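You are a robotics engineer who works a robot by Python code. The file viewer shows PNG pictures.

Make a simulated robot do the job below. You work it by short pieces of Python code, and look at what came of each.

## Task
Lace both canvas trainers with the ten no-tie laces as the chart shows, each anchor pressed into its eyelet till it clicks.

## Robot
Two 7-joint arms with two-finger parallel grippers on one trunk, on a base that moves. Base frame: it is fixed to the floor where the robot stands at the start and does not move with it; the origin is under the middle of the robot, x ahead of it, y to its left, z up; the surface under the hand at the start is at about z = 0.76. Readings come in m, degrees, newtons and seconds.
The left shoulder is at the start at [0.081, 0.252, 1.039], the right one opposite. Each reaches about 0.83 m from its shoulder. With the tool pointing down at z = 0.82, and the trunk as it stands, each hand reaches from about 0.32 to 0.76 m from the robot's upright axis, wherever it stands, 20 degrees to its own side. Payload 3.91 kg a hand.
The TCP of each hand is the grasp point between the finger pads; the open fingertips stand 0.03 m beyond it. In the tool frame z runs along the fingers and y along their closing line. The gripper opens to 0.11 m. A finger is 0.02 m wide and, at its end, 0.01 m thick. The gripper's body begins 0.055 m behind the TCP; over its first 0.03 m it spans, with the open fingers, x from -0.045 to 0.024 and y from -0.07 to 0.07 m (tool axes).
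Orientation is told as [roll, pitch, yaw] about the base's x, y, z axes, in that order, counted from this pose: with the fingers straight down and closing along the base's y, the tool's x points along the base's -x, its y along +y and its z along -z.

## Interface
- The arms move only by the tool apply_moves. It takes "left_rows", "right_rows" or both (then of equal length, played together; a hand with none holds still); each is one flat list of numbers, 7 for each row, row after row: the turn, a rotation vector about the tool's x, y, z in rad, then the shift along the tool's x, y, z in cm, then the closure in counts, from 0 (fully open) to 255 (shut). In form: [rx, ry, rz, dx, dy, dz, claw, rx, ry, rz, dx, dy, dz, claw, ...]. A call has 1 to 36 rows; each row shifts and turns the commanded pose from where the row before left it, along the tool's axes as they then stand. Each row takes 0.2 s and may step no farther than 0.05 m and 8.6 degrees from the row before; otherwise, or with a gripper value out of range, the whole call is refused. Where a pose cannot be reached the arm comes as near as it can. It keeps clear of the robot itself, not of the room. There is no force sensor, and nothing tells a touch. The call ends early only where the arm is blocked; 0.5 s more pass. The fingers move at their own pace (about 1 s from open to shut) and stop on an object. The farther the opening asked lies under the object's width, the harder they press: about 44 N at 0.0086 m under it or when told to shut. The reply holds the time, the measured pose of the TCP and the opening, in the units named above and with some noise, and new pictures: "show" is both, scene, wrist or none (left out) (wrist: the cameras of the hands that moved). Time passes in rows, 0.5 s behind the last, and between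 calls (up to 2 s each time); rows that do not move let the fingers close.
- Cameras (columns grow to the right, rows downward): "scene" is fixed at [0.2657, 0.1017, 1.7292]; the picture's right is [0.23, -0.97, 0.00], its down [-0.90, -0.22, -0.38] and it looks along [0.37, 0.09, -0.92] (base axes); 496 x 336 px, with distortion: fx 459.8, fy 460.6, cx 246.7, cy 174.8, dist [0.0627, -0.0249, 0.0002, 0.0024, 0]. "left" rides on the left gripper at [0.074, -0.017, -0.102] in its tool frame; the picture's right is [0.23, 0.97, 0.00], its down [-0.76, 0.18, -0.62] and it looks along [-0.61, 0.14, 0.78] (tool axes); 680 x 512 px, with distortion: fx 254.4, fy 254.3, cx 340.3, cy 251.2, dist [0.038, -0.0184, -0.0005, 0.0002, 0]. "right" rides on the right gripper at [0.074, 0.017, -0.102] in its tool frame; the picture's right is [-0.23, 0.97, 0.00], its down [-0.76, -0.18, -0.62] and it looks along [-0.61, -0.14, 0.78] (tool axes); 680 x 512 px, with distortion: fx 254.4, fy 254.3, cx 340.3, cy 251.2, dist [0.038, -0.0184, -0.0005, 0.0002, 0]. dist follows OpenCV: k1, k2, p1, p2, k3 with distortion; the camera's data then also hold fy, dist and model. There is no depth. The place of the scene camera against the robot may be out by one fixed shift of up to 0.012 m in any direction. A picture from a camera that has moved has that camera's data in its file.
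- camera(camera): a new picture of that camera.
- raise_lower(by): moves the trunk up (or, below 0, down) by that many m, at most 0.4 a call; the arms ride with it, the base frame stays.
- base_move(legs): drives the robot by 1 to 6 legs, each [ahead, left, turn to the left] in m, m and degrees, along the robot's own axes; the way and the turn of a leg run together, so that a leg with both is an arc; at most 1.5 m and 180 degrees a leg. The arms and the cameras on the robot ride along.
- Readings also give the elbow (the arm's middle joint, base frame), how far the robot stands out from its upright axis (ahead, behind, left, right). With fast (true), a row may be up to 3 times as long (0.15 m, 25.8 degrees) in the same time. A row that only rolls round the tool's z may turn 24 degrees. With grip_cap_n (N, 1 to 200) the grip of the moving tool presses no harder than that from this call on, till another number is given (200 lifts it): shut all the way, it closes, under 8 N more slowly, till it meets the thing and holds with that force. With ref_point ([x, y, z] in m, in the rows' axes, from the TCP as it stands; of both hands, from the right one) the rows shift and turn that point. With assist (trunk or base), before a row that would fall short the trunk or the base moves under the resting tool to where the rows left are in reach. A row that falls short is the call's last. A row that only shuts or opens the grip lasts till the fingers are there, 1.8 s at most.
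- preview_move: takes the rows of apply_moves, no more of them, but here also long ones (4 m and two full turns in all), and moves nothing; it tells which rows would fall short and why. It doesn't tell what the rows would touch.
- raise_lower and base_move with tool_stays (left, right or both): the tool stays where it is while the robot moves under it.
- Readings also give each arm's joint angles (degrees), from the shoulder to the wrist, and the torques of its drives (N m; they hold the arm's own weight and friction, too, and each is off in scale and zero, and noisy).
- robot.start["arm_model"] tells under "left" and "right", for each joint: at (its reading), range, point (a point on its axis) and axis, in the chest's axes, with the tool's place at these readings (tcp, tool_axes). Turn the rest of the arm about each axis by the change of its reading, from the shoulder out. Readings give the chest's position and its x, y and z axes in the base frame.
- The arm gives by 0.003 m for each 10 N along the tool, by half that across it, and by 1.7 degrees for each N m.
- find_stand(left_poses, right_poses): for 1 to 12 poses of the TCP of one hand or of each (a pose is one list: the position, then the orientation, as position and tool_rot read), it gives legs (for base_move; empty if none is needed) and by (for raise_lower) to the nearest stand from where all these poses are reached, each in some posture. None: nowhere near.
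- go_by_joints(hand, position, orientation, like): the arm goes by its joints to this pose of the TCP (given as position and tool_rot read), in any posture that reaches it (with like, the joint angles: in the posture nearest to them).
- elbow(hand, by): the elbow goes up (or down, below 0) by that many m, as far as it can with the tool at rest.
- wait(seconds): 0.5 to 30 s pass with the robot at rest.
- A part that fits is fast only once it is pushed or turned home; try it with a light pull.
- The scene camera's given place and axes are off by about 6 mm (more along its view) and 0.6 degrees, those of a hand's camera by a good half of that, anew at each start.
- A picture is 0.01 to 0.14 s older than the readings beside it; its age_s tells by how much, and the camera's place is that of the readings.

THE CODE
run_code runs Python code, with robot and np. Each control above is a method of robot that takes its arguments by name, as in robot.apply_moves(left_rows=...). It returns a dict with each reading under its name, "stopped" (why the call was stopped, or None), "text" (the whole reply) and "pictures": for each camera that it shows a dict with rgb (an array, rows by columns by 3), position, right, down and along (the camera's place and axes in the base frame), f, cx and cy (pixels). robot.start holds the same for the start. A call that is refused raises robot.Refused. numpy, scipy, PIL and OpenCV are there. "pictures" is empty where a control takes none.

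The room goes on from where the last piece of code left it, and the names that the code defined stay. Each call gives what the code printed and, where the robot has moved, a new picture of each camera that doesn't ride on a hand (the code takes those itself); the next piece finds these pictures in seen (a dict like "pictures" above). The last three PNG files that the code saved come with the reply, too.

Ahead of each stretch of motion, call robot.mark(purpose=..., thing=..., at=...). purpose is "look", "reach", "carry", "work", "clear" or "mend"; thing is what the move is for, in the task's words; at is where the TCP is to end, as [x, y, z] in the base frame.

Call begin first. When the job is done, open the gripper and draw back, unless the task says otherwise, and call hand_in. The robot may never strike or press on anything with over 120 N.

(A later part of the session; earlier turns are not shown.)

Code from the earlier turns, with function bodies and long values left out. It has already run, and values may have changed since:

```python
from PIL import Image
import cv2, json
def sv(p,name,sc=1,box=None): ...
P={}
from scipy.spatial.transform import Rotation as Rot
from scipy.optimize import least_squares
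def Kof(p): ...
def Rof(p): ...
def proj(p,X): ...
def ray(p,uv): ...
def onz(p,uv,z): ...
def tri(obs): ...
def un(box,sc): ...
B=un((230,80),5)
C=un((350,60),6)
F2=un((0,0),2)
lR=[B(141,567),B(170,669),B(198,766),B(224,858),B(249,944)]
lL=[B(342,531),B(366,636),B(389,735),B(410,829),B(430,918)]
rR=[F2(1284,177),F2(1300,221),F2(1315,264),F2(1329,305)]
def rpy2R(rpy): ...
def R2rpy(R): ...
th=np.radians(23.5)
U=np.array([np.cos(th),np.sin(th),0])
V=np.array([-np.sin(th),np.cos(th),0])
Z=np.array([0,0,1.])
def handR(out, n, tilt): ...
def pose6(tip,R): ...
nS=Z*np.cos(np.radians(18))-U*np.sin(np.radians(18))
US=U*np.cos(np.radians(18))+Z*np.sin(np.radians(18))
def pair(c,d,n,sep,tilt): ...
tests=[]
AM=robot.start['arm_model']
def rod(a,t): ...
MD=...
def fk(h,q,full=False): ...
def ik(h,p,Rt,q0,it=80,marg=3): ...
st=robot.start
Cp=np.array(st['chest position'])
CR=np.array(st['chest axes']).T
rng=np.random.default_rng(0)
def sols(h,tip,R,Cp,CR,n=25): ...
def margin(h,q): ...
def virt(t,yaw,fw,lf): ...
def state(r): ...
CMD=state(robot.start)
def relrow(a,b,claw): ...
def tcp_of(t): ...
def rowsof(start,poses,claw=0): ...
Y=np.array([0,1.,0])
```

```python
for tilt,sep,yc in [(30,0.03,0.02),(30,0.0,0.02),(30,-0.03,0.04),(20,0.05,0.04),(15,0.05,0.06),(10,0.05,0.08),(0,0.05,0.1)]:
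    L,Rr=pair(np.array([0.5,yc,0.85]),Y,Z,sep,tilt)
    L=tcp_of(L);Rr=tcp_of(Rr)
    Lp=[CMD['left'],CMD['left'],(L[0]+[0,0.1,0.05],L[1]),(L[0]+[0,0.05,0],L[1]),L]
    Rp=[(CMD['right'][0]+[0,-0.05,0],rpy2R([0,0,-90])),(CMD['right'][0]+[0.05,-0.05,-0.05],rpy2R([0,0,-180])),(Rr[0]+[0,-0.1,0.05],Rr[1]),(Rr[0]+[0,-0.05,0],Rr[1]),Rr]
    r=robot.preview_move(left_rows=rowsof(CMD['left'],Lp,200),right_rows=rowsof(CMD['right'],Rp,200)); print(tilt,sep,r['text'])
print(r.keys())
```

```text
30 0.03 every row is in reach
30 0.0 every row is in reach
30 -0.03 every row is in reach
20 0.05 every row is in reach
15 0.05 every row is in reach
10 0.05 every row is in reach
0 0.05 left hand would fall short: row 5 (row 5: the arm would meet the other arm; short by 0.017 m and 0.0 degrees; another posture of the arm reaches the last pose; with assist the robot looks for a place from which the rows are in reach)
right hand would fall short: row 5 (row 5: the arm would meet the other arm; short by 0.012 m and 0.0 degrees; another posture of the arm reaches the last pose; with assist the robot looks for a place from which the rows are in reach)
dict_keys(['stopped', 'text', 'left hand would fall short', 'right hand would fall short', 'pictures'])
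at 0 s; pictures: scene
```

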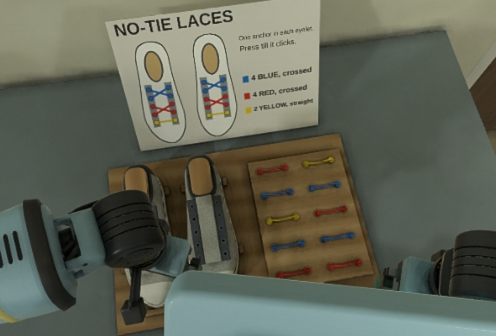

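```python
import time
def mktests(tilt):
    T=[]
    for u,v in [(0.44,-0.24),(0.67,-0.24),(0.44,-0.135),(0.67,-0.135)]: T.append(pair(U*u+V*v+Z*0.785,V,Z,0.057,tilt))
    for u,v,z,a in [(0.53,0.02,0.856,26.6),(0.53,0.02,0.856,-26.6),(0.53,0.13,0.856,26.6),(0.53,0.13,0.856,-26.6),(0.577,0.13,0.873,26.6),(0.577,0.13,0.873,-26.6),(0.493,0.13,0.843,0)]:
        a=np.radians(a); T.append(pair(U*u+V*v+Z*z,V*np.cos(a)+US*np.sin(a),nS,0.056,tilt))
    return T
t0=time.time()
for tilt in [25,32]:
  T=mktests(tilt)
  for fw,lf in [(0.1,-0.055),(0.15,-0.055)]:
    print(tilt,fw,lf)
    for i,t in enumerate(T):
        r=robot.find_stand(left_poses=[virt(t[0],23.5,fw,lf)]); r2=robot.find_stand(right_poses=[virt(t[1],23.5,fw,lf)])
        if r['legs'] or r['by'] or r2['legs'] or r2['by']: print(' ',i,'L',r['legs'],r['by'],'R',r2['legs'],r2['by'])
print(time.time()-t0)
```

```text
25 0.1 -0.055
  1 L [[0.075, -0.075, 0.0]] 0.0 R [] 0.0
  3 L [] -0.1 R [] 0.0
  5 L [] 0.1 R [] 0.0
  7 L [] 0.1 R [] 0.0
25 0.15 -0.055
  0 L [] 0.0 R [] 0.1
  1 L [[0.0, -0.075, 0.0]] 0.0 R [] 0.0
  2 L [] 0.0 R [] 0.1
  5 L [[-0.075, 0.0, 0.0]] 0.0 R [] 0.0
  7 L [[-0.075, 0.0, 0.0]] 0.0 R [] 0.0
  9 L [] 0.1 R [] 0.0
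  10 L [[-0.075, 0.0, 0.0]] 0.0 R [] 0.0
32 0.1 -0.055
  1 L [[0.075, 0.0, 0.0]] 0.0 R [] 0.0
  3 L [] -0.1 R [] 0.0
  5 L [] 0.1 R [] 0.0
  7 L [] 0.1 R [] 0.0
32 0.15 -0.055
  0 L [] 0.0 R [] 0.1
  1 L [] -0.1 R [] 0.0
  2 L [] 0.0 R [] 0.1
  5 L [[-0.075, 0.0, 0.0]] 0.0 R [] 0.0
  7 L [[-0.075, 0.0, 0.0]] 0.0 R [] 0.0
  9 L [] 0.1 R [] 0.0
  10 L [] 0.1 R [] 0.0
21.897825956344604
at 0 s; pictures: scene
```

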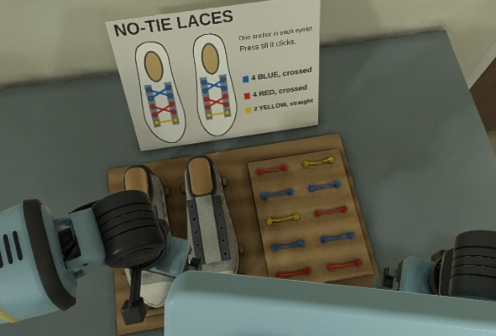

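```python
d=0.08*U-0.055*V; hh=th/2
al=Rot.from_euler('z',-hh).as_matrix()@d*hh/np.sin(hh)
robot.mark(purpose='reach',thing='no-tie laces in the rack',at=[float(x) for x in (0.496*U-0.172*V+1.05*Z)])
r=robot.base_move(legs=[[float(al[0]),float(al[1]),23.5]])
print(r['text'])
LOG=[]
def snap(cams=('left','right'),n=3,tag=''):
    out={}
    for c in cams:
        ps=[];rs=[]
        for k in range(n):
            r=robot.camera(camera=c);ps.append(r['pictures'][c]);rs.append(r)
        p=dict(ps[-1]);p['rgb']=np.mean([q['rgb'].astype(float) for q in ps],0).round().astype(np.uint8)
        for k in ['position','right','down','along']: p[k]=np.mean([q[k] for q in ps],0)
        p['cam']=c;p['r']={k:v for k,v in rs[-1].items() if k not in('pictures','text')};p['tag']=tag
        out[c]=p
    LOG.append(out);return out
P1=snap(('left','right','scene'),tag='stand')
print(P1['left']['r'])
sv(P1['left'],'l.png',2);sv(P1['right'],'r.png',2);sv(P1['scene'],'scene.png',3)
```

```text
time_s: 2.0
left_position: [0.3273, 0.3812, 1.024]
left_tool_rot: [0.1, 0.0, 23.5]
left_width: 0.1102
left_joint angles: [16.1, 127.4, 40.2, 126.9, 128.7, -81.9, 52.9]
left_joint torques: [8.01, 7.74, 5.37, -4.03, -0.04, 0.03, -0.04]
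left_elbow: [0.0472, 0.5117, 1.2415]
right_position: [0.5234, 0.041, 1.049]
right_tool_rot: [0.0, 0.0, 23.4]
right_width: 0.11
right_joint angles: [132.7, 28.8, -63.6, 110.6, -70.1, 115.2, -91.8]
right_joint torques: [16.07, 0.18, 7.53, -0.12, 0.19, 0.02, -0.27]
right_elbow: [0.5988, -0.2223, 1.0991]
trunk travel left (down, up): [-0.3, 0.214]
robot x, y, heading: [0.0951, -0.0177, 23.5]
stands out: [0.472, 0.315, 0.583, 0.461]
chest position: [0.1533, 0.0072, 1.0495]
chest axes: [[0.7636, 0.332, -0.5538], [-0.3987, 0.9171, 0.0], [0.5079, 0.2208, 0.8327]]
{'stopped': None, 'taken': ''}
at 2 s; pictures: scene, l.png, r.png, scene.png
```

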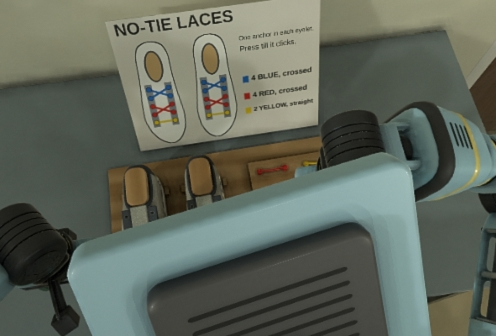

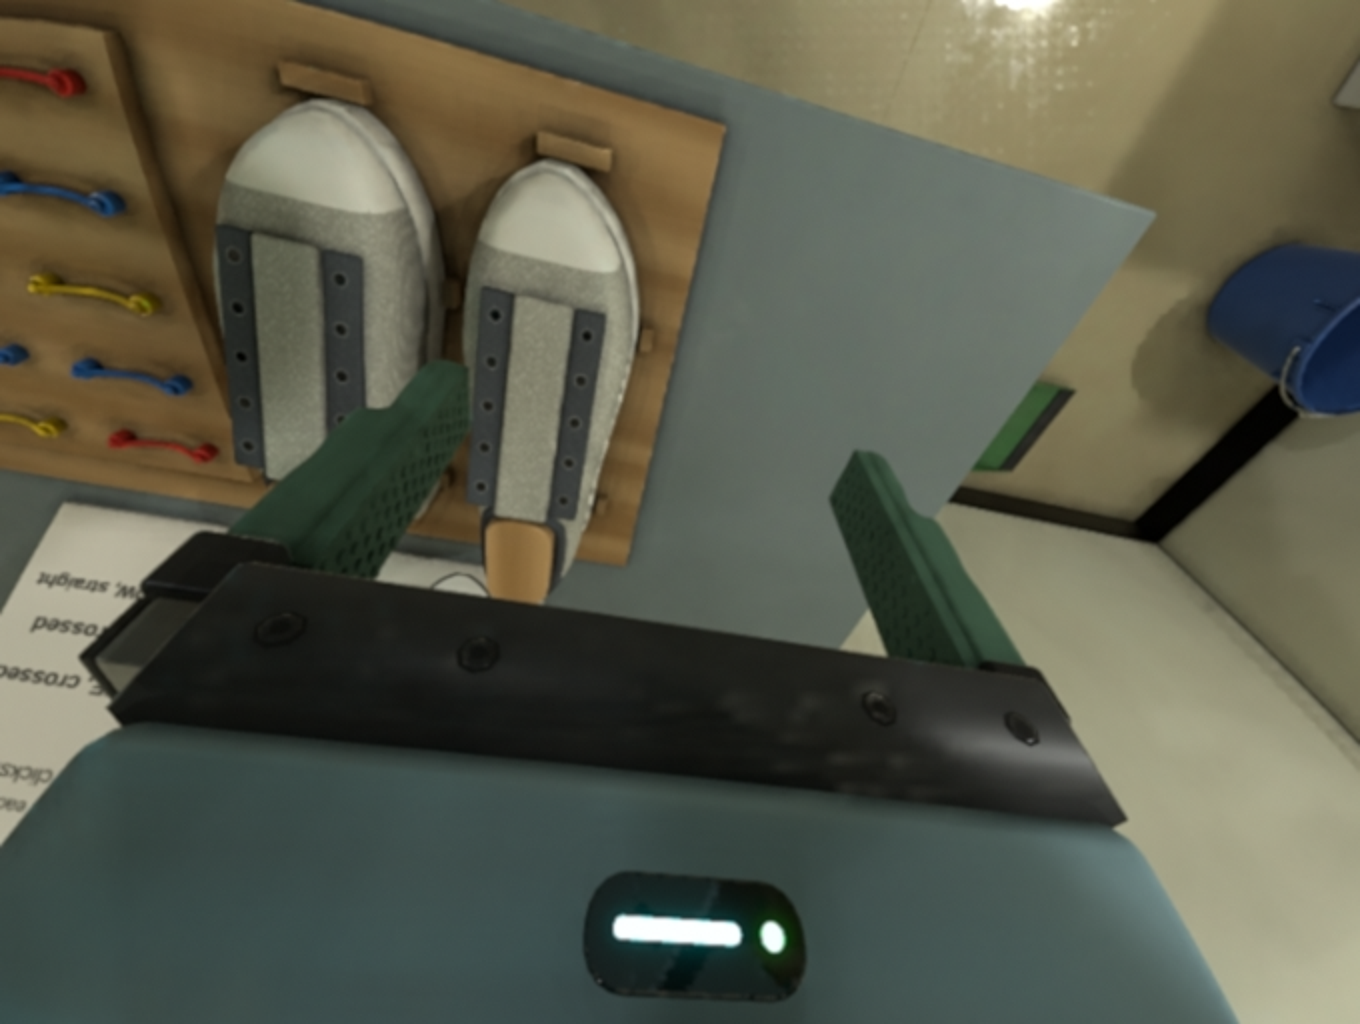

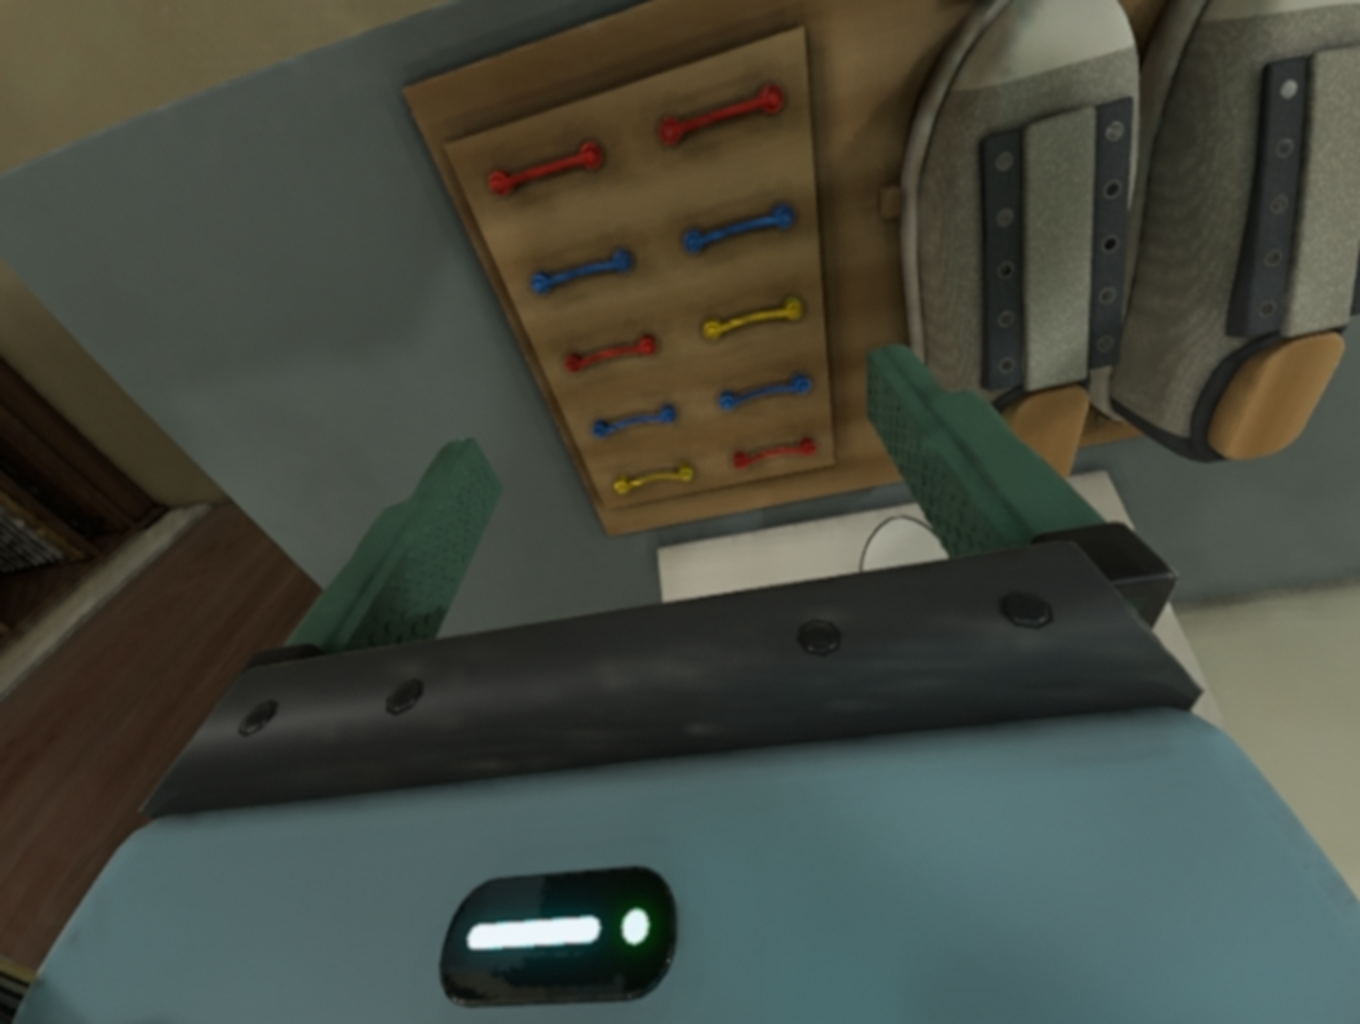

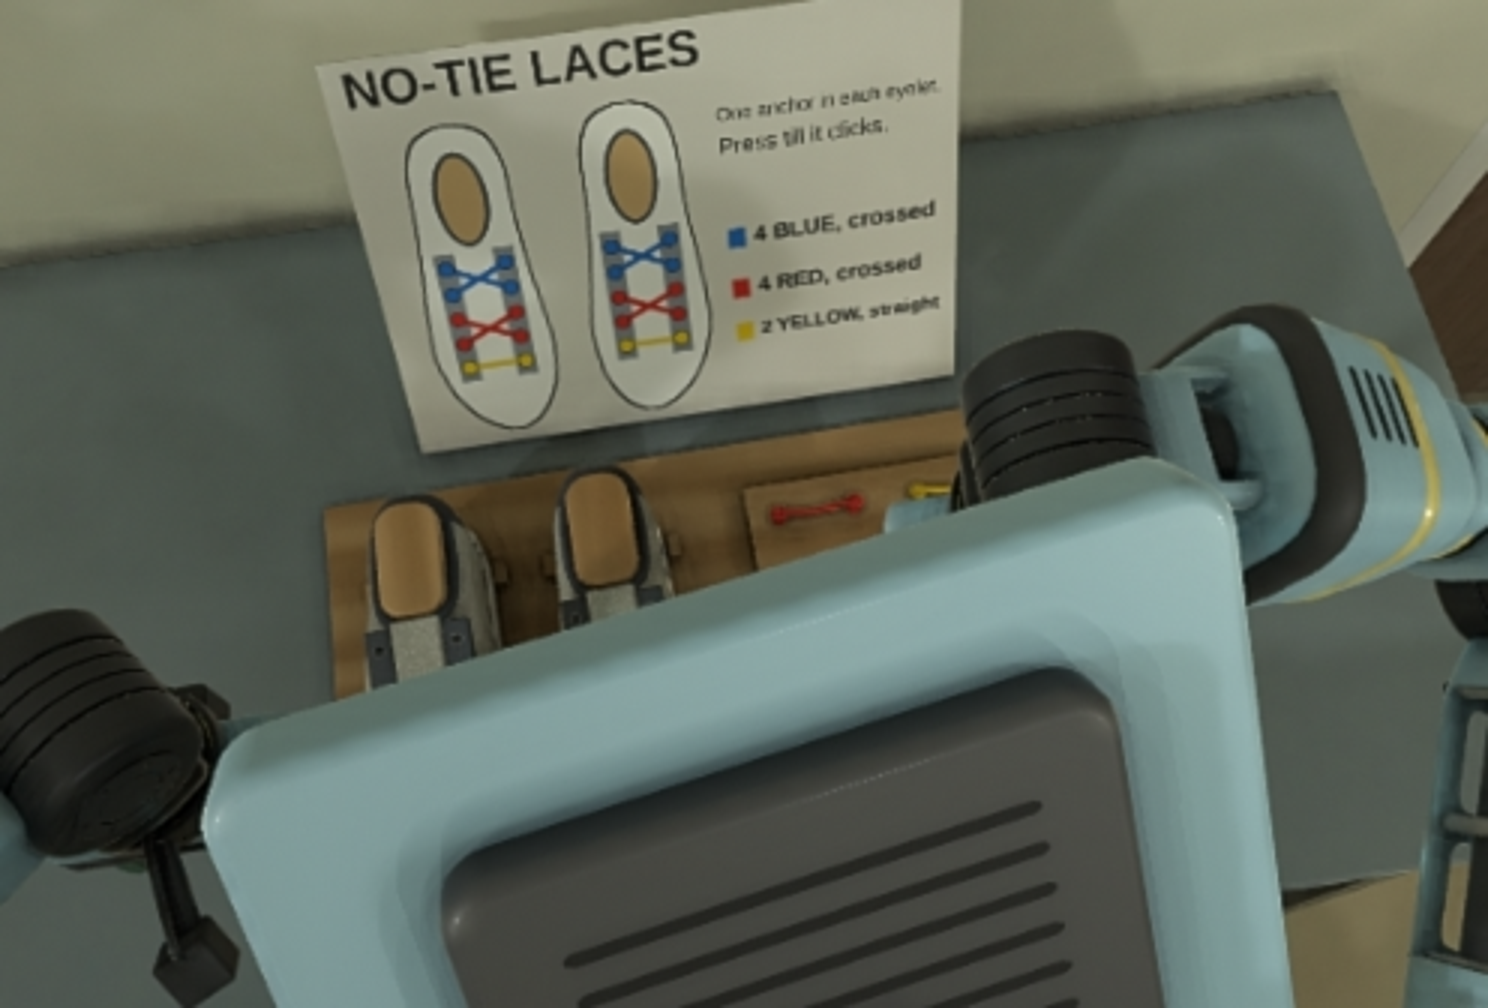

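```python
P1b=snap(('left','right'),n=12,tag='stand12')
sv(P1b['left'],'l.png',7,(0,20,130,240));sv(P1b['right'],'r.png',8,(230,25,420,195))
```

```text
at 2 s; pictures: l.png, r.png
```

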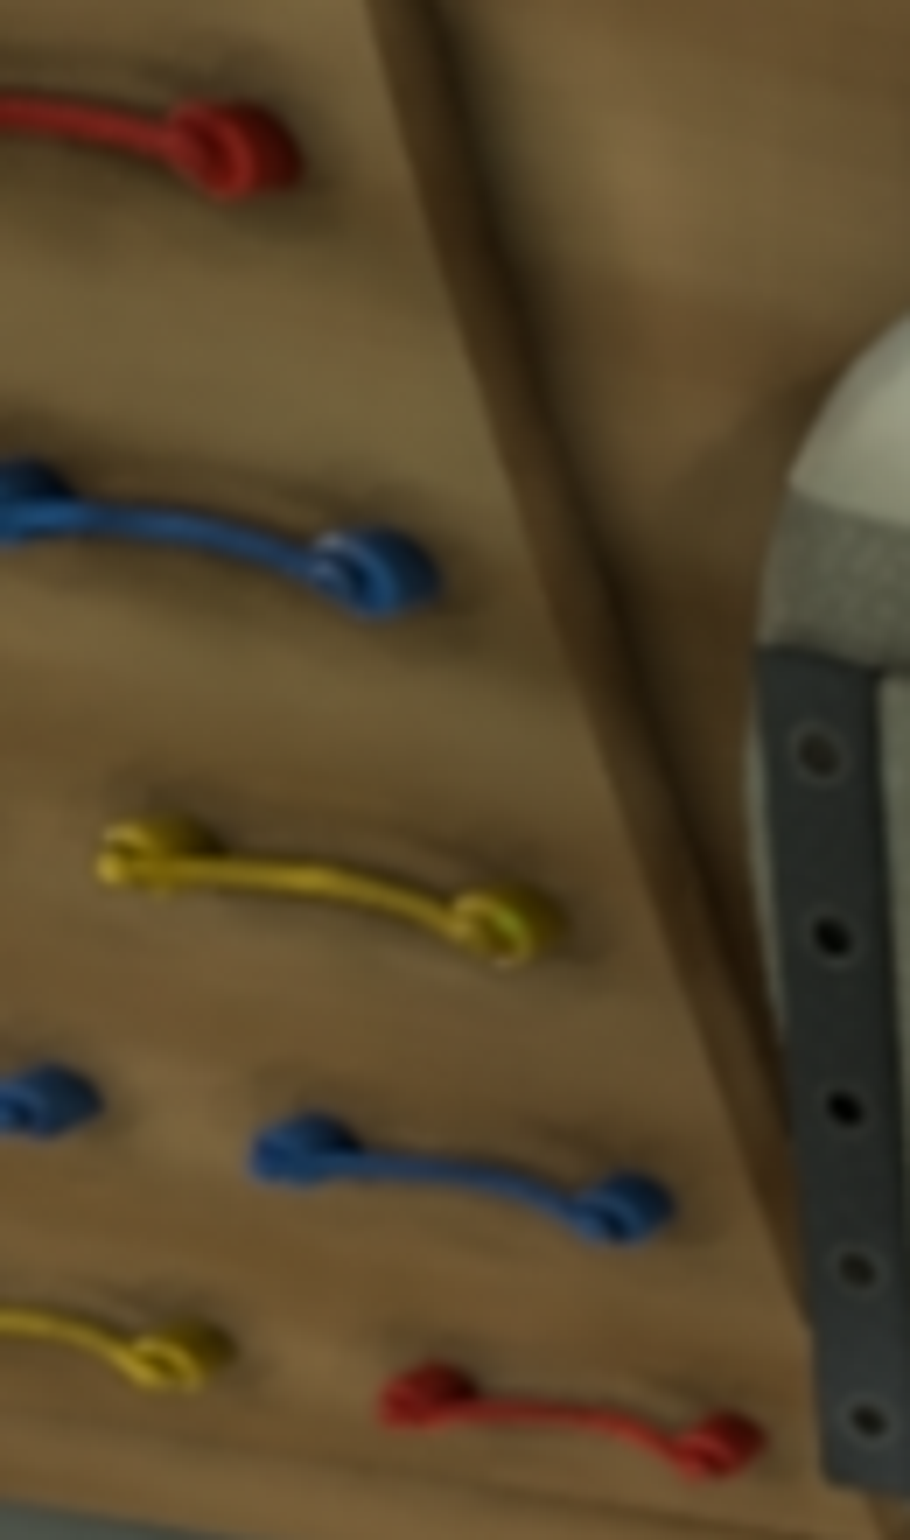

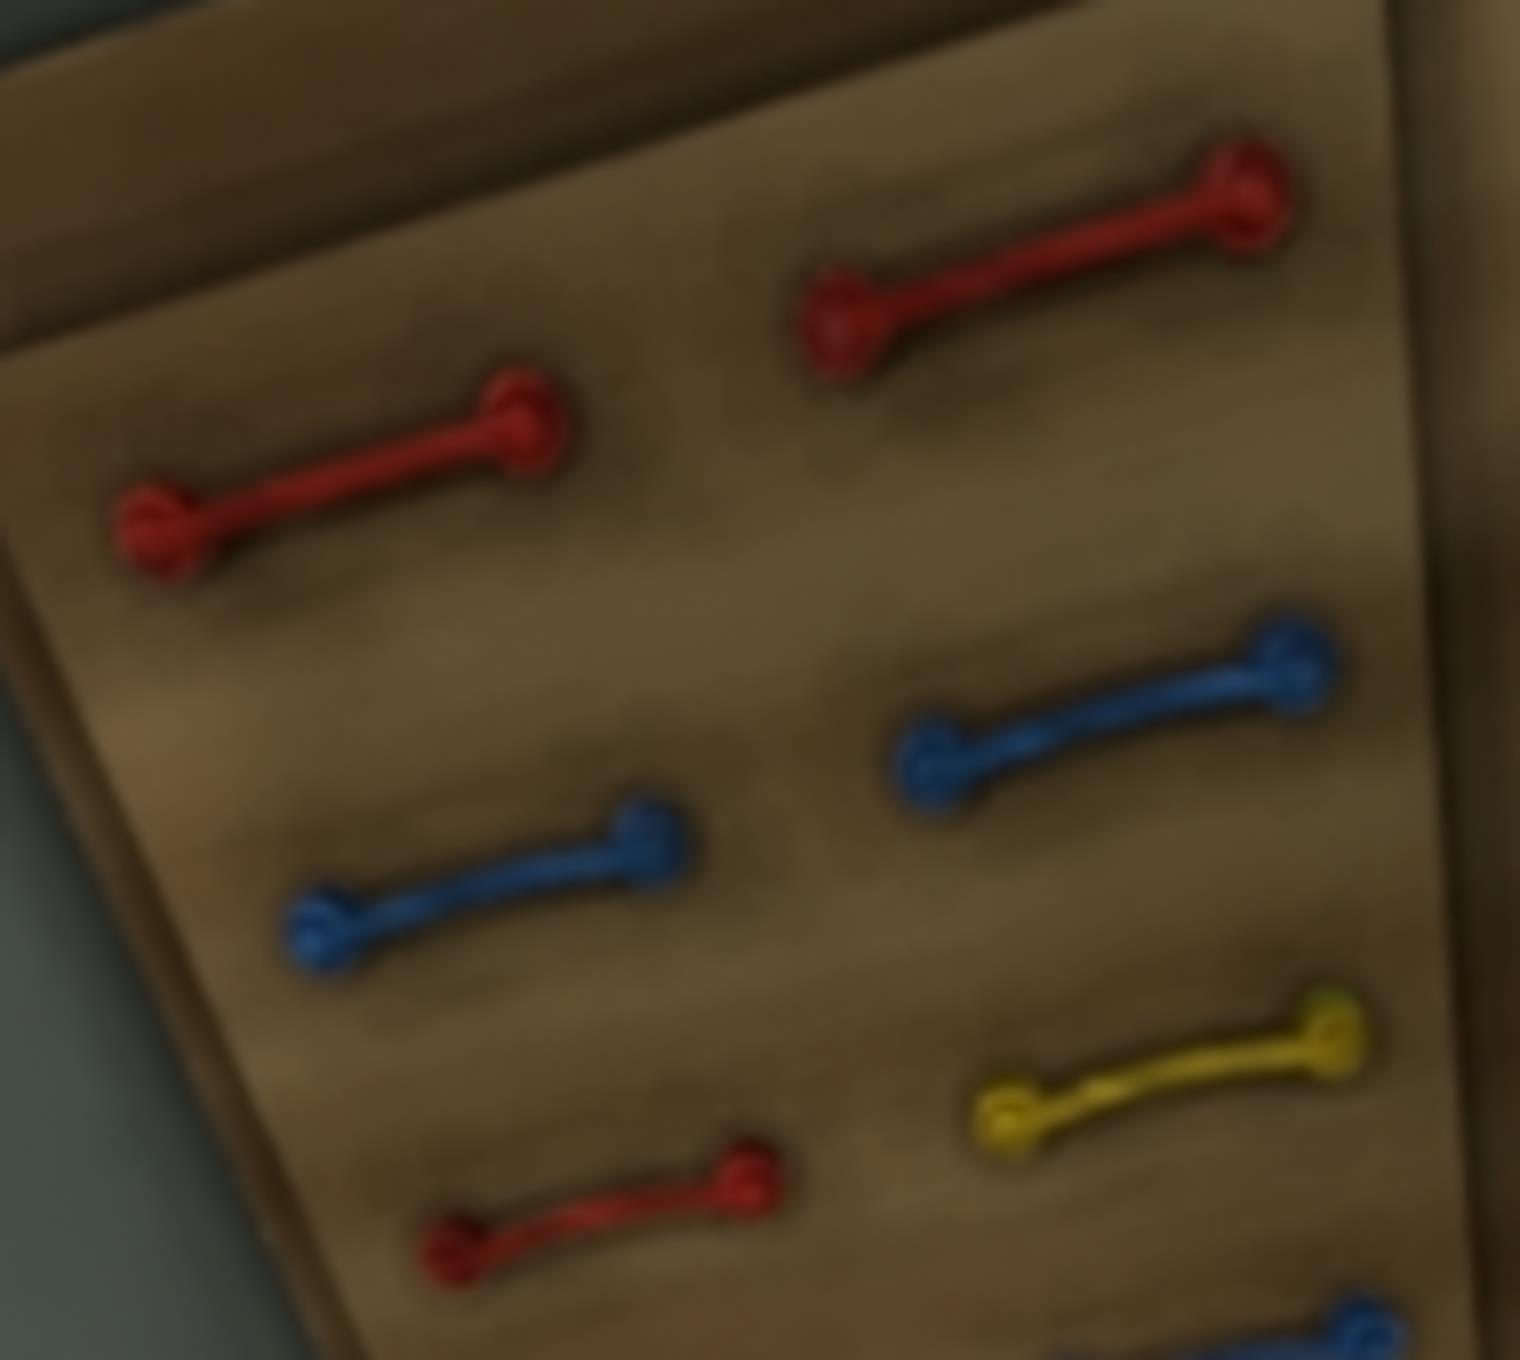

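```python
def two(p,b1,b2,sc,name):
    a=Image.fromarray(p['rgb']).crop(b1);b=Image.fromarray(p['rgb']).crop(b2)
    im=Image.new('RGB',((a.width+b.width)*sc,max(a.height,b.height)*sc))
    im.paste(a.resize((a.width*sc,a.height*sc),Image.BICUBIC),(0,0));im.paste(b.resize((b.width*sc,b.height*sc),Image.BICUBIC),(a.width*sc,0))
    im=Image.fromarray((255*(np.array(im)/255.)**0.7).astype(np.uint8));im.save(name)
two(P1b['left'],(160,170,250,270),(400,210,490,310),8,'l.png')
two(P1b['right'],(175,205,265,305),(420,160,510,260),8,'r.png')
# nominal camera in tool frame
st1=state(r)
CT={}
for h in ['left','right']:
    p,R=st1[h]; c=P1b[h]
    print(h,R.T@(c['position']-p),R.T@c['right'],R.T@c['down'],R.T@c['along'])
    print(np.std([q['position'] for q in [robot.camera(camera=h)['pictures'][h] for k in range(5)]],0))
print(robot.camera(camera='left')['text'])
```

```text
left [ 0.0736 -0.0166 -0.1026] [0.2273 0.9738 0.0006] [-0.7623  0.1782 -0.6222] [-0.606   0.141   0.7829]
[0. 0. 0.]
right [ 0.0741  0.0174 -0.1028] [-0.2263  0.974  -0.001 ] [-0.7617 -0.1776 -0.6232] [-0.6072 -0.1403  0.7821]
[0. 0. 0.]
taken
at 2 s; pictures: l.png, r.png
```

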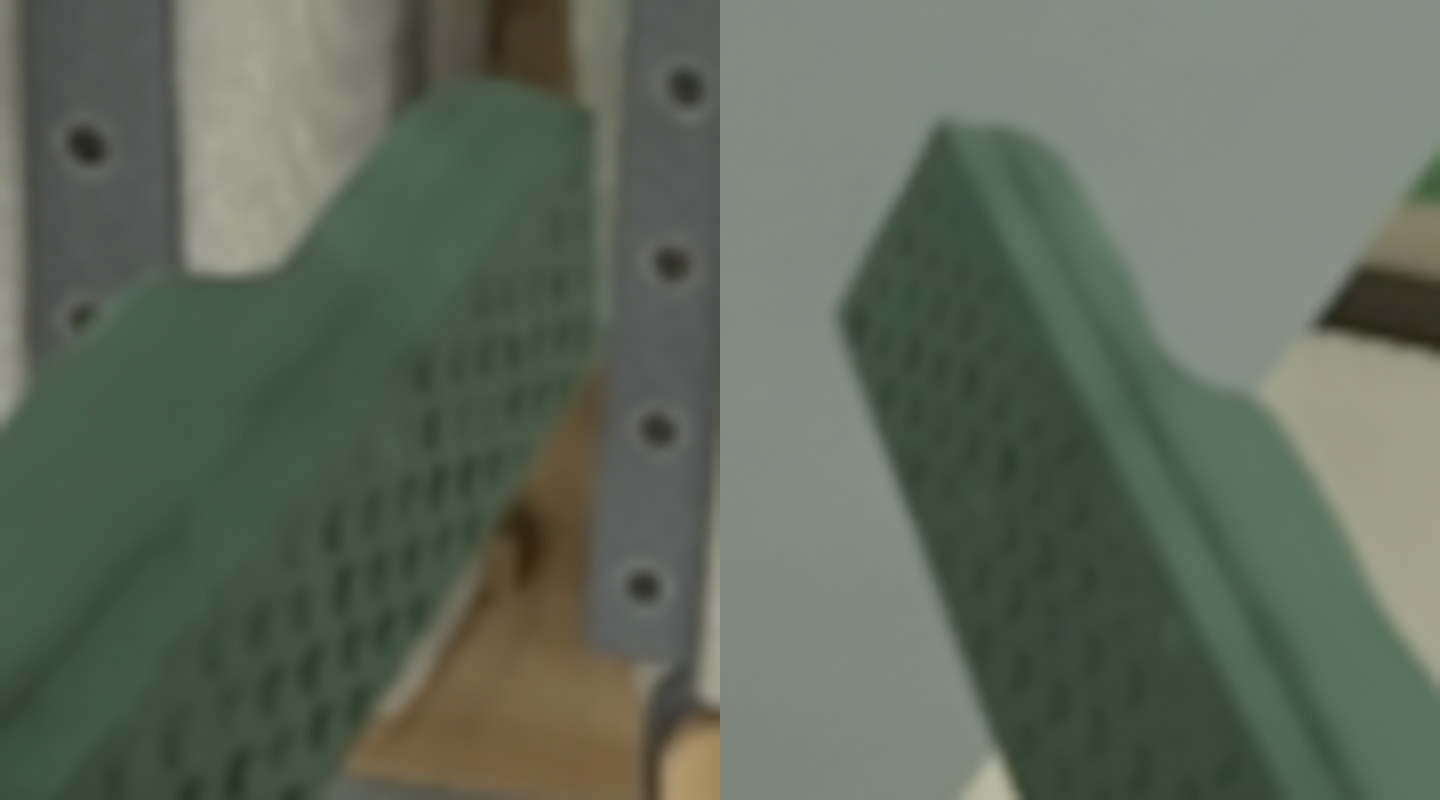

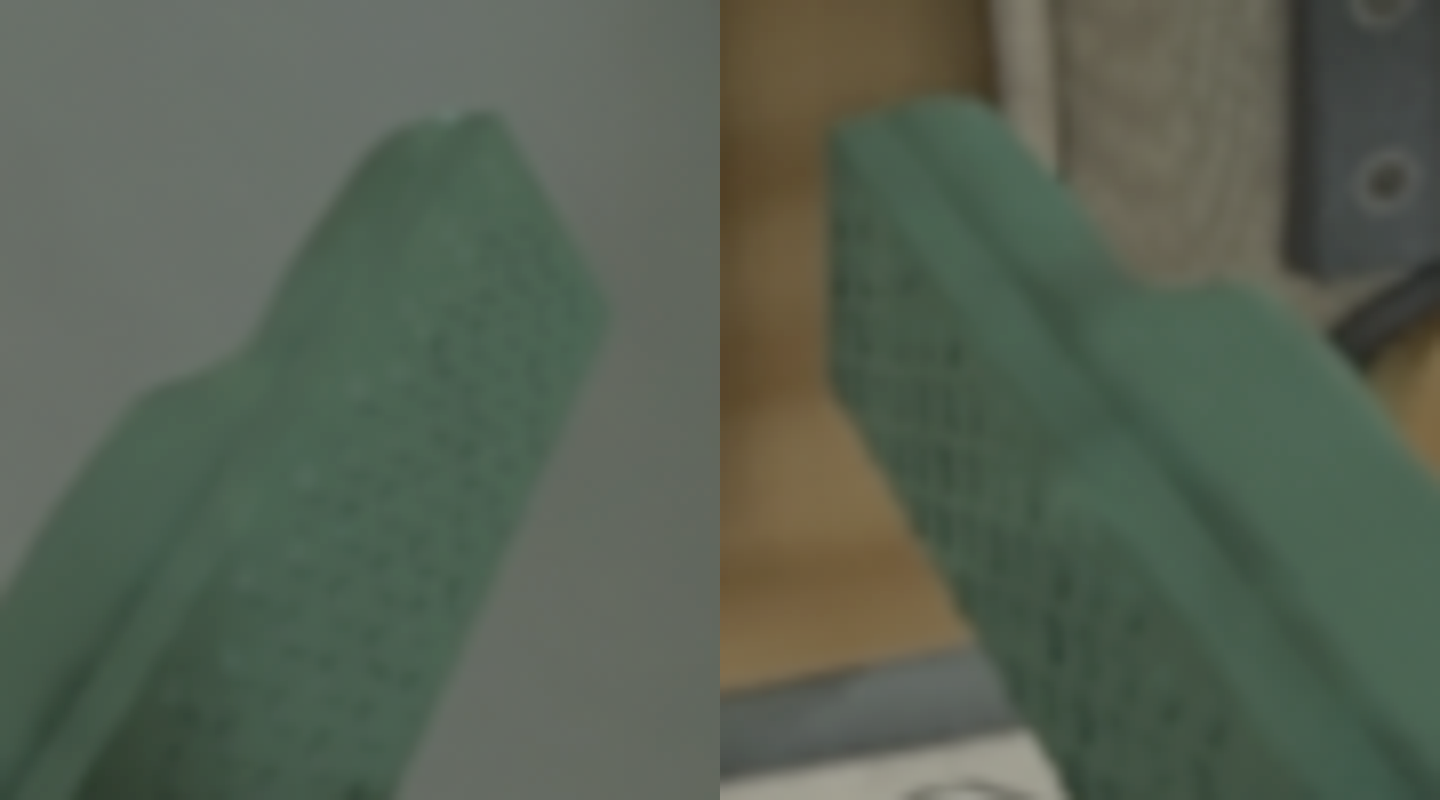

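```python
def orth(M):
    u,s,vt=np.linalg.svd(M);return u@vt
CT={'left':(np.array([0.074,-0.0172,-0.1025]),orth(np.array([[0.2277,0.9737,0],[-0.7617,0.178,-0.623],[-0.6066,0.1418,0.7823]]))),
    'right':(np.array([0.074,0.0172,-0.1025]),orth(np.array([[-0.2277,0.9737,0],[-0.7617,-0.178,-0.623],[-0.6066,-0.1418,0.7823]])))}
def toolcam(h):
    p=dict(P1b[h]);p['position']=CT[h][0];p['right'],p['down'],p['along']=CT[h][1];return p
FT={'left':[(un((160,170),8)(592,112),(1,-1)),(un((160,170),8)(603,352),(-1,-1)),(un((400,210),8)(945-720,118),(1,1)),(un((400,210),8)(838-720,315),(-1,1))],
    'right':[(un((175,205),8)(495,110),(1,-1)),(un((175,205),8)(612,312),(-1,-1)),(un((420,160),8)(828-720,128),(1,1)),(un((420,160),8)(828-720,385),(-1,1))]}
for h in FT:
    for uv,(sx,sy) in FT[h]:
        o,d=ray(toolcam(h),uv); print(h,sx,sy,o+d*(sy*0.055-o[1])/d[1], o+d*(0.03-o[2])/d[2])
for h in ['left','right']:
    p,R=state(robot.start)[h]; c=P[h]
    print(h,R.T@(c['position']-p),R.T@c['right'],R.T@c['down'],R.T@c['along'])
    print(robot.start['pictures'].keys())
```

```text
left 1 -1 [ 0.013  -0.055   0.0128] [ 0.0039 -0.0606  0.03  ]
left -1 -1 [-0.004  -0.055   0.0134] [-0.0152 -0.0604  0.03  ]
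left 1 1 [0.003  0.055  0.0317] [0.0039 0.0541 0.03  ]
left -1 1 [-0.0172  0.055   0.0321] [-0.0158  0.0539  0.03  ]
right 1 -1 [ 0.0155 -0.055   0.0186] [ 0.01   -0.0618  0.03  ]
right -1 -1 [-0.0024 -0.055   0.0188] [-0.0094 -0.0617  0.03  ]
right 1 1 [0.0073 0.055  0.0364] [0.0103 0.0533 0.03  ]
right -1 1 [-0.0136  0.055   0.0366] [-0.0095  0.0532  0.03  ]
left [ 0.0748 -0.018  -0.1034] [0.2294 0.9733 0.    ] [-0.7608  0.1793 -0.6236] [-0.607   0.1432  0.7817]
dict_keys(['scene', 'right', 'left'])
right [ 0.0725  0.0181 -0.1015] [-0.2265  0.974   0.0009] [-0.7637 -0.1771 -0.6209] [-0.6046 -0.1413  0.784 ]
dict_keys(['scene', 'right', 'left'])
at 2 s; pictures: none, as the robot has not moved
```

```python
from scipy import ndimage as ndi
def B2W(u,v,z): return u*U+v*V+z*Z
def W2B(X): X=np.array(X);return np.stack([X@U,X@V,X[...,2]],-1)
def toolpose(p):
    # tool pose implied by the picture's (nominal) camera pose
    c,M=CT[p['cam']];R=Rof(p).T@M;return np.array(p['position'])-R@c,R
P['left']['cam']='left';P['right']['cam']='right'
MNT={'left':np.zeros(6),'right':np.zeros(6)}
def mk(p,pos,M):
    q=dict(p);q['position']=pos;q['right'],q['down'],q['along']=M;return q
def camtool(h,m=None):
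    m=MNT[h] if m is None else m
    return CT[h][0]+m[:3],CT[h][1]@Rot.from_rotvec(m[3:]).as_matrix().T
def cal(p,m=None,dv=None):
    t,R=p['tp'] if 'tp' in p else toolpose(p)
    if dv is not None: t=t+dv[:3];R=Rot.from_rotvec(dv[3:]).as_matrix()@R
    c,M=camtool(p['cam'],m);return mk(p,t+R@c,M@R.T)
def rect(p,c,e1,e2,half,res=0.0002,half2=None):
    half2=half2 or half
    a=np.arange(-half,half+res/2,res);b=np.arange(-half2,half2+res/2,res);aa,bb=np.meshgrid(a,b)
    uv=proj(p,c+aa.reshape(-1,1)*e1+bb.reshape(-1,1)*e2).astype(np.float32)
    return cv2.remap(p['rgb'],uv[:,0].reshape(aa.shape),uv[:,1].reshape(aa.shape),cv2.INTER_CUBIC)
def eyefind(p,c,search=0.003,rad=0.0055):
    res=0.0002;k=int(round(rad/res));s=int(round(search/res))
    im=rect(p,c,-V,-US,(k+s)*res,res).astype(float);g=np.log(im.mean(2)+10);n=g.shape[0]//2
    yy,xx=np.mgrid[-k:k+1,-k:k+1];rr=np.hypot(xx,yy);m=rr<=k;bins=(rr[m]/1.5).astype(int);cnt=np.bincount(bins)
    S=np.zeros((2*s+1,2*s+1));Q=S.copy()
    for i in range(-s,s+1):
        for j in range(-s,s+1):
            w=g[n+i-k:n+i+k+1,n+j-k:n+j+k+1][m];w=w-w.mean();pr=np.bincount(bins,w)/cnt
            S[i+s,j+s]=(pr**2*cnt).sum()/((w**2).sum()+1e-9)
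    i,j=np.unravel_index(S.argmax(),S.shape)
    if not(0<i<2*s and 0<j<2*s): return None,0
    di=0.5*(S[i-1,j]-S[i+1,j])/(S[i-1,j]-2*S[i,j]+S[i+1,j]);dj=0.5*(S[i,j-1]-S[i,j+1])/(S[i,j-1]-2*S[i,j]+S[i,j+1])
    X=c-V*(j+dj-s)*res-US*(i+di-s)*res
    return proj(p,X)[0],S[i,j]
VIEWS=[P['left'],P['right'],P1b['left'],P1b['right']]
man={0:{},1:{},2:{},3:{}}
for i in range(5):
    man[0]['rR%d'%i]=lR[i];man[0]['rL%d'%i]=lL[i]
    man[0]['lR%d'%i]=B(*[(670,472),(686,582),(700,686),(714,784),(727,877)][i])
    if i<4: man[0]['lL%d'%i]=B(*[(892,431),(901,544),(910,652),(918,752)][i]);man[1]['rR%d'%i]=rR[i]
    man[2]['rR%d'%i]=F2(*[(234,255),(238,307),(241,356),(245,402),(248,445)][i])
    if i<3: man[2]['rL%d'%i]=F2(*[(340,279),(341,329),(342,376)][i])
    man[2]['lR%d'%i]=F2(*[(495,315),(491,361),(488,405),(484,447),(481,486)][i])
    man[2]['lL%d'%i]=F2(*[(586,336),(581,380),(574,423),(569,462),(563,500)][i])
    man[3]['rR%d'%i]=F2(*[(1005,161),(1005,217),(1006,269),(1007,318),(1007,365)][i])
    man[3]['rL%d'%i]=F2(*[(1115,131),(1112,189),(1109,244),(1107,295),(1105,343)][i])
    man[3]['lR%d'%i]=F2(*[(1289,88),(1285,148),(1279,205),(1273,258),(1267,309)][i])
def eyes_of(x):
    # per shoe: centre of row 2 (3), rotation (3); shared pitch, width
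    E={}
    for k,s in enumerate('rl'):
        c=x[6*k:6*k+3];R=Rot.from_rotvec(x[6*k+3:6*k+6]).as_matrix()
        for i in range(5):
            for sd,sg in (('L',1),('R',-1)): E[s+sd+str(i)]=c+R@(US*(i-2)*x[12]+V*sg*x[13]/2)
    return E
SH=np.r_[B2W(0.541,0.019,0.857),0,0,0,B2W(0.541,0.131,0.857),0,0,0,0.0253,0.05]
E=eyes_of(SH);OBS=[]
for vi in man:
    p=cal(VIEWS[vi])
    for k,uv in man[vi].items():
        o,d=ray(p,uv);X=o+d*((E[k]-o)@nS)/(d@nS)
        w,q=eyefind(p,X,0.002)
        if w is not None and q>0.6: OBS.append((vi,k,w))
        else: print('weak',vi,k,q)
FOBS=[(h,0.11,sx,sy,uv) for h in FT for uv,(sx,sy) in FT[h]]
FW=np.array([0.0097,0.03])
def BA(verbose=True,sp=0.0004,sr=0.0012):
    global SH,FW,E,DV
    nv=len(VIEWS)
    x0=np.r_[SH,MNT['left'],MNT['right'],FW,np.zeros(6*nv)]
    byv={vi:[(k,uv) for v_,k,uv in OBS if v_==vi] for vi in range(nv)}
    def f(x,parts=False):
        E=eyes_of(x[:14]);m={'left':x[14:20],'right':x[20:26]};fw=x[26:28];res=[];ro=[]
        for vi in range(nv):
            dv=x[28+6*vi:34+6*vi]
            if byv[vi]:
                p=cal(VIEWS[vi],m[VIEWS[vi]['cam']],dv)
                ro.append((proj(p,[E[k] for k,_ in byv[vi]])-np.array([uv for _,uv in byv[vi]])).ravel())
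            res+= [dv[:3]/sp,dv[3:]/sr]
        rf=[]
        for h,w,sx,sy,uv in FOBS:
            rf.append(proj(mk(P1b[h],*camtool(h,m[h])),[sx*fw[0],sy*w/2,fw[1]])[0]-uv)
        for h in m: res+=[m[h][:3]/0.003,m[h][3:]/0.008]
        res+=[[(fw[0]-0.0098)/0.0005,(fw[1]-0.03)/0.001]]
        if parts: return ro,rf
        return np.concatenate([np.concatenate(ro)/0.2,np.concatenate(rf)/0.5]+res)
    s=least_squares(f,x0,loss='soft_l1',f_scale=2,x_scale=1e-3);x=s.x
    SH=x[:14];MNT['left']=x[14:20];MNT['right']=x[20:26];FW=x[26:28];E=eyes_of(SH);DV=x[28:].reshape(-1,6)
    if verbose:
        sd=np.sqrt(np.diag(np.linalg.inv(s.jac.T@s.jac)))
        ro,rf=f(x,True);print('rms',[round(float(np.sqrt((a**2).mean())),2) for a in ro]);print('finger',np.round(np.array(rf).ravel(),1))
        for k in (0,1): print('shoe',W2B(SH[6*k:6*k+3]),np.degrees(W2B(SH[6*k+3:6*k+6])),'sd',sd[6*k:6*k+3]*1e3)
        print('pitch,width',SH[12:],'FW',FW)
        for h in MNT: print(h,MNT[h][:3]*1e3,np.degrees(MNT[h][3:]))
        print('dv',np.round(DV[-6:,:3]*1e3,2).tolist())
BA()
```

```text
rms [0.06, 0.08, 0.06, 0.16]
finger [ 0.4 -0.4 -0.2  0.1 -0.4  0.2 -0.   0.2  0.1  0.2  0.1  0.4 -0.2 -0.1  0.1 -0.4]
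shoe [0.538  0.025  0.8543] [-0.0607  0.2024  0.5599] sd [0.7834 0.5759 1.4355]
shoe [0.5371 0.1534 0.854 ] [-0.0854  0.0093  0.4931] sd [0.7626 0.6445 1.4424]
pitch,width [0.0252 0.0501] FW [0.0094 0.0292]
left [1.838  4.0384 3.6672] [ 0.1761  0.4016 -0.1888]
right [-3.8013  3.7953  4.8482] [0.041  0.0792 0.2905]
dv [[0.25, 0.62, -0.19], [0.01, 0.15, 0.16], [-0.33, -0.41, 0.23], [0.06, -0.3, -0.2]]
at 2 s; pictures: none, as the robot has not moved
```

```python
def cv_(i): return cal(VIEWS[i],None,DV[i] if i<len(DV) else None)
c0,c1,c2,c3=[cv_(i) for i in range(4)]
def T(*o):
    X,e=tri(list(o));return np.round(W2B(X),4),np.round(np.abs(e).max(),1)
print('rack nearL',T((c0,F2(366,250)),(c1,C(958,63)),(c2,F2(108,30)),(c3,F2(803,27))))
print('rack nearR',T((c1,C(62,688)),(c3,F2(446,144)),(c0,un((20,110),6)(112,288))))
print('rack farL',T((c0,F2(535,572)),(c1,C(1243,1018)),(c3,F2(833,464))))
print('board nearR',T((c0,F2(42,268)),(c1,F2(682,326)),(c3,F2(404,90))))
D=un((230,25),8);Lz=un((0,20),7);B6=un((20,110),6)
print('a0L top',T((c3,D(1246,198)),(c2,Lz(195,150)),(c0,B6(928,256))))
print('a0R top',T((c3,D(836,326)),(c0,B6(675,298))))
print('b0L top',T((c3,D(519,424)),(c0,B6(480,343))))
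print('b0R top',T((c3,D(152,532)),(c0,B6(250,386))))
print('a2L top',T((c3,D(1334,1044)),(c2,Lz(480,925))))
print('a2R top',T((c3,D(1003,1121)),(c2,Lz(118,860))))
# side view of the shoes
def plot(p,pts,name,sc=3,box=None,col=(255,0,255)):
    box=box or (0,0,680,360);im=np.array(Image.fromarray(p['rgb']).crop(box).resize(((box[2]-box[0])*sc,(box[3]-box[1])*sc),Image.BICUBIC))
    im=(255*(im/255.)**0.75).astype(np.uint8)
    for uv in proj(p,pts): cv2.circle(im,(int(round((uv[0]-box[0]+.5)*sc-.5)),int(round((uv[1]-box[1]+.5)*sc-.5))),2,col,-1)
    Image.fromarray(im).save(name);return im
print('tan l front-right',T((c0,B(755,945)),(c2,F2(487,522)),(c3,F2(1250,352))))
print('tan l front-left',T((c0,B(910,927)),(c2,F2(553,530)),(c3,F2(1340,337))))
ol=[B2W(u,0.153+v,z) for z in (0.885,) for u in np.arange(0.61,0.69,0.01) for v in (-0.02,0.02)]
plot(c3,ol,'r.png',5,(480,130,680,260));plot(c0,ol,'l.png',7,(280,230,440,330));plot(c2,ol,'b.png',7,(200,220,320,330))
```

```text
rack nearL (array([ 0.4149, -0.0818,  0.7778]), np.float64(1.5))
rack nearR (array([ 0.4161, -0.2904,  0.7792]), np.float64(1.3))
rack farL (array([ 0.699 , -0.0794,  0.7785]), np.float64(1.1))
board nearR (array([ 0.3877, -0.3057,  0.7648]), np.float64(1.0))
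a0L top (array([ 0.44  , -0.1036,  0.7913]), np.float64(0.8))
a0R top (array([ 0.4399, -0.1612,  0.7905]), np.float64(1.2))
b0L top (array([ 0.4406, -0.208 ,  0.7918]), np.float64(0.7))
b0R top (array([ 0.4404, -0.2649,  0.792 ]), np.float64(0.9))
a2L top (array([ 0.555 , -0.1027,  0.791 ]), np.float64(0.6))
a2R top (array([ 0.5544, -0.16  ,  0.7936]), np.float64(0.1))
tan l front-right (array([0.6127, 0.1332, 0.8679]), np.float64(1.5))
tan l front-left (array([0.6106, 0.1748, 0.8704]), np.float64(0.5))
at 2 s; pictures: r.png, l.png, b.png
```

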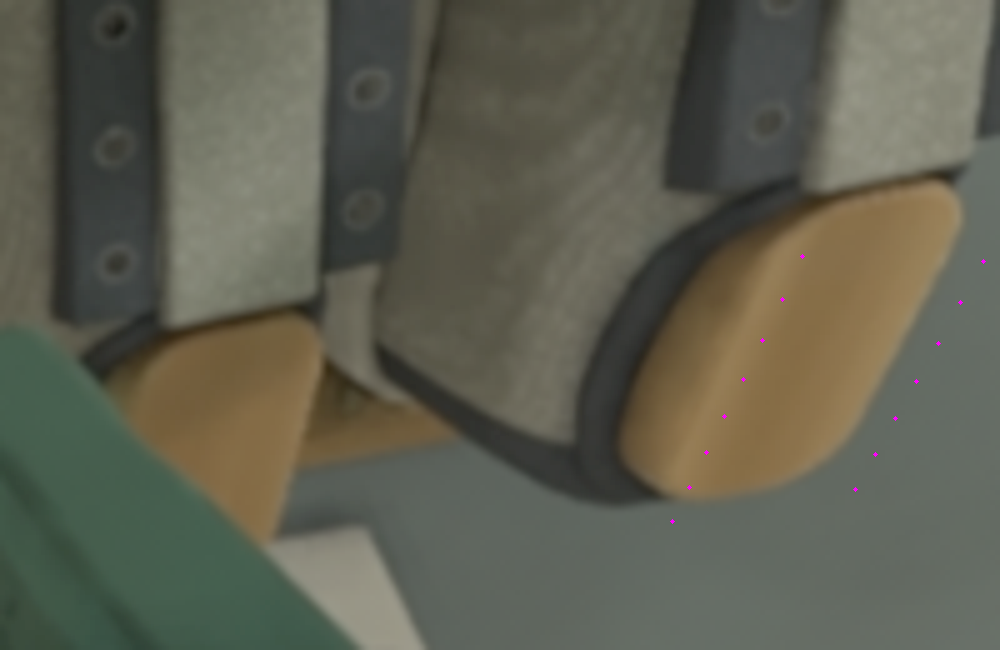

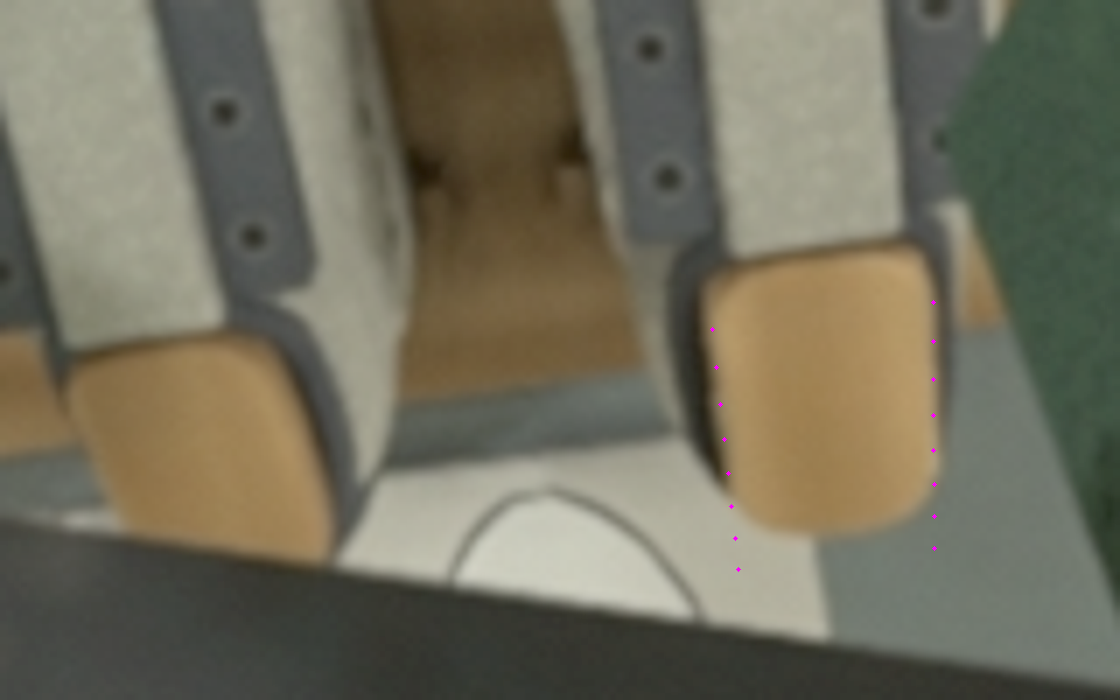

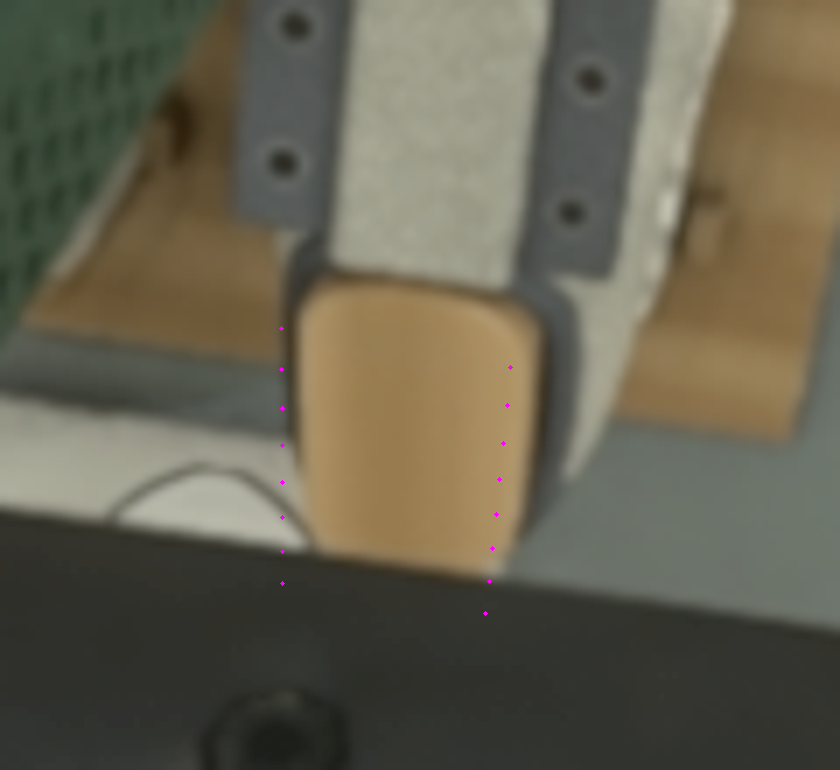

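```python
def cube(c,a,b):
    M=Rof(c);pts=[c['position']]
    for sx in (-1,1):
        for sy in (-1,1):
            for d in (a,b): pts.append(c['position']+M[0]*sx*0.0125+M[1]*sy*0.0125+M[2]*d)
    return pts
plot(P1['scene'],cube(c2,0,-0.025),'a.png',9,(0,220,110,336))
plot(P['scene'],cube(c0,0,-0.025),'b.png',9,(90,220,200,336))
```

```text
at 2 s; pictures: a.png, b.png
```

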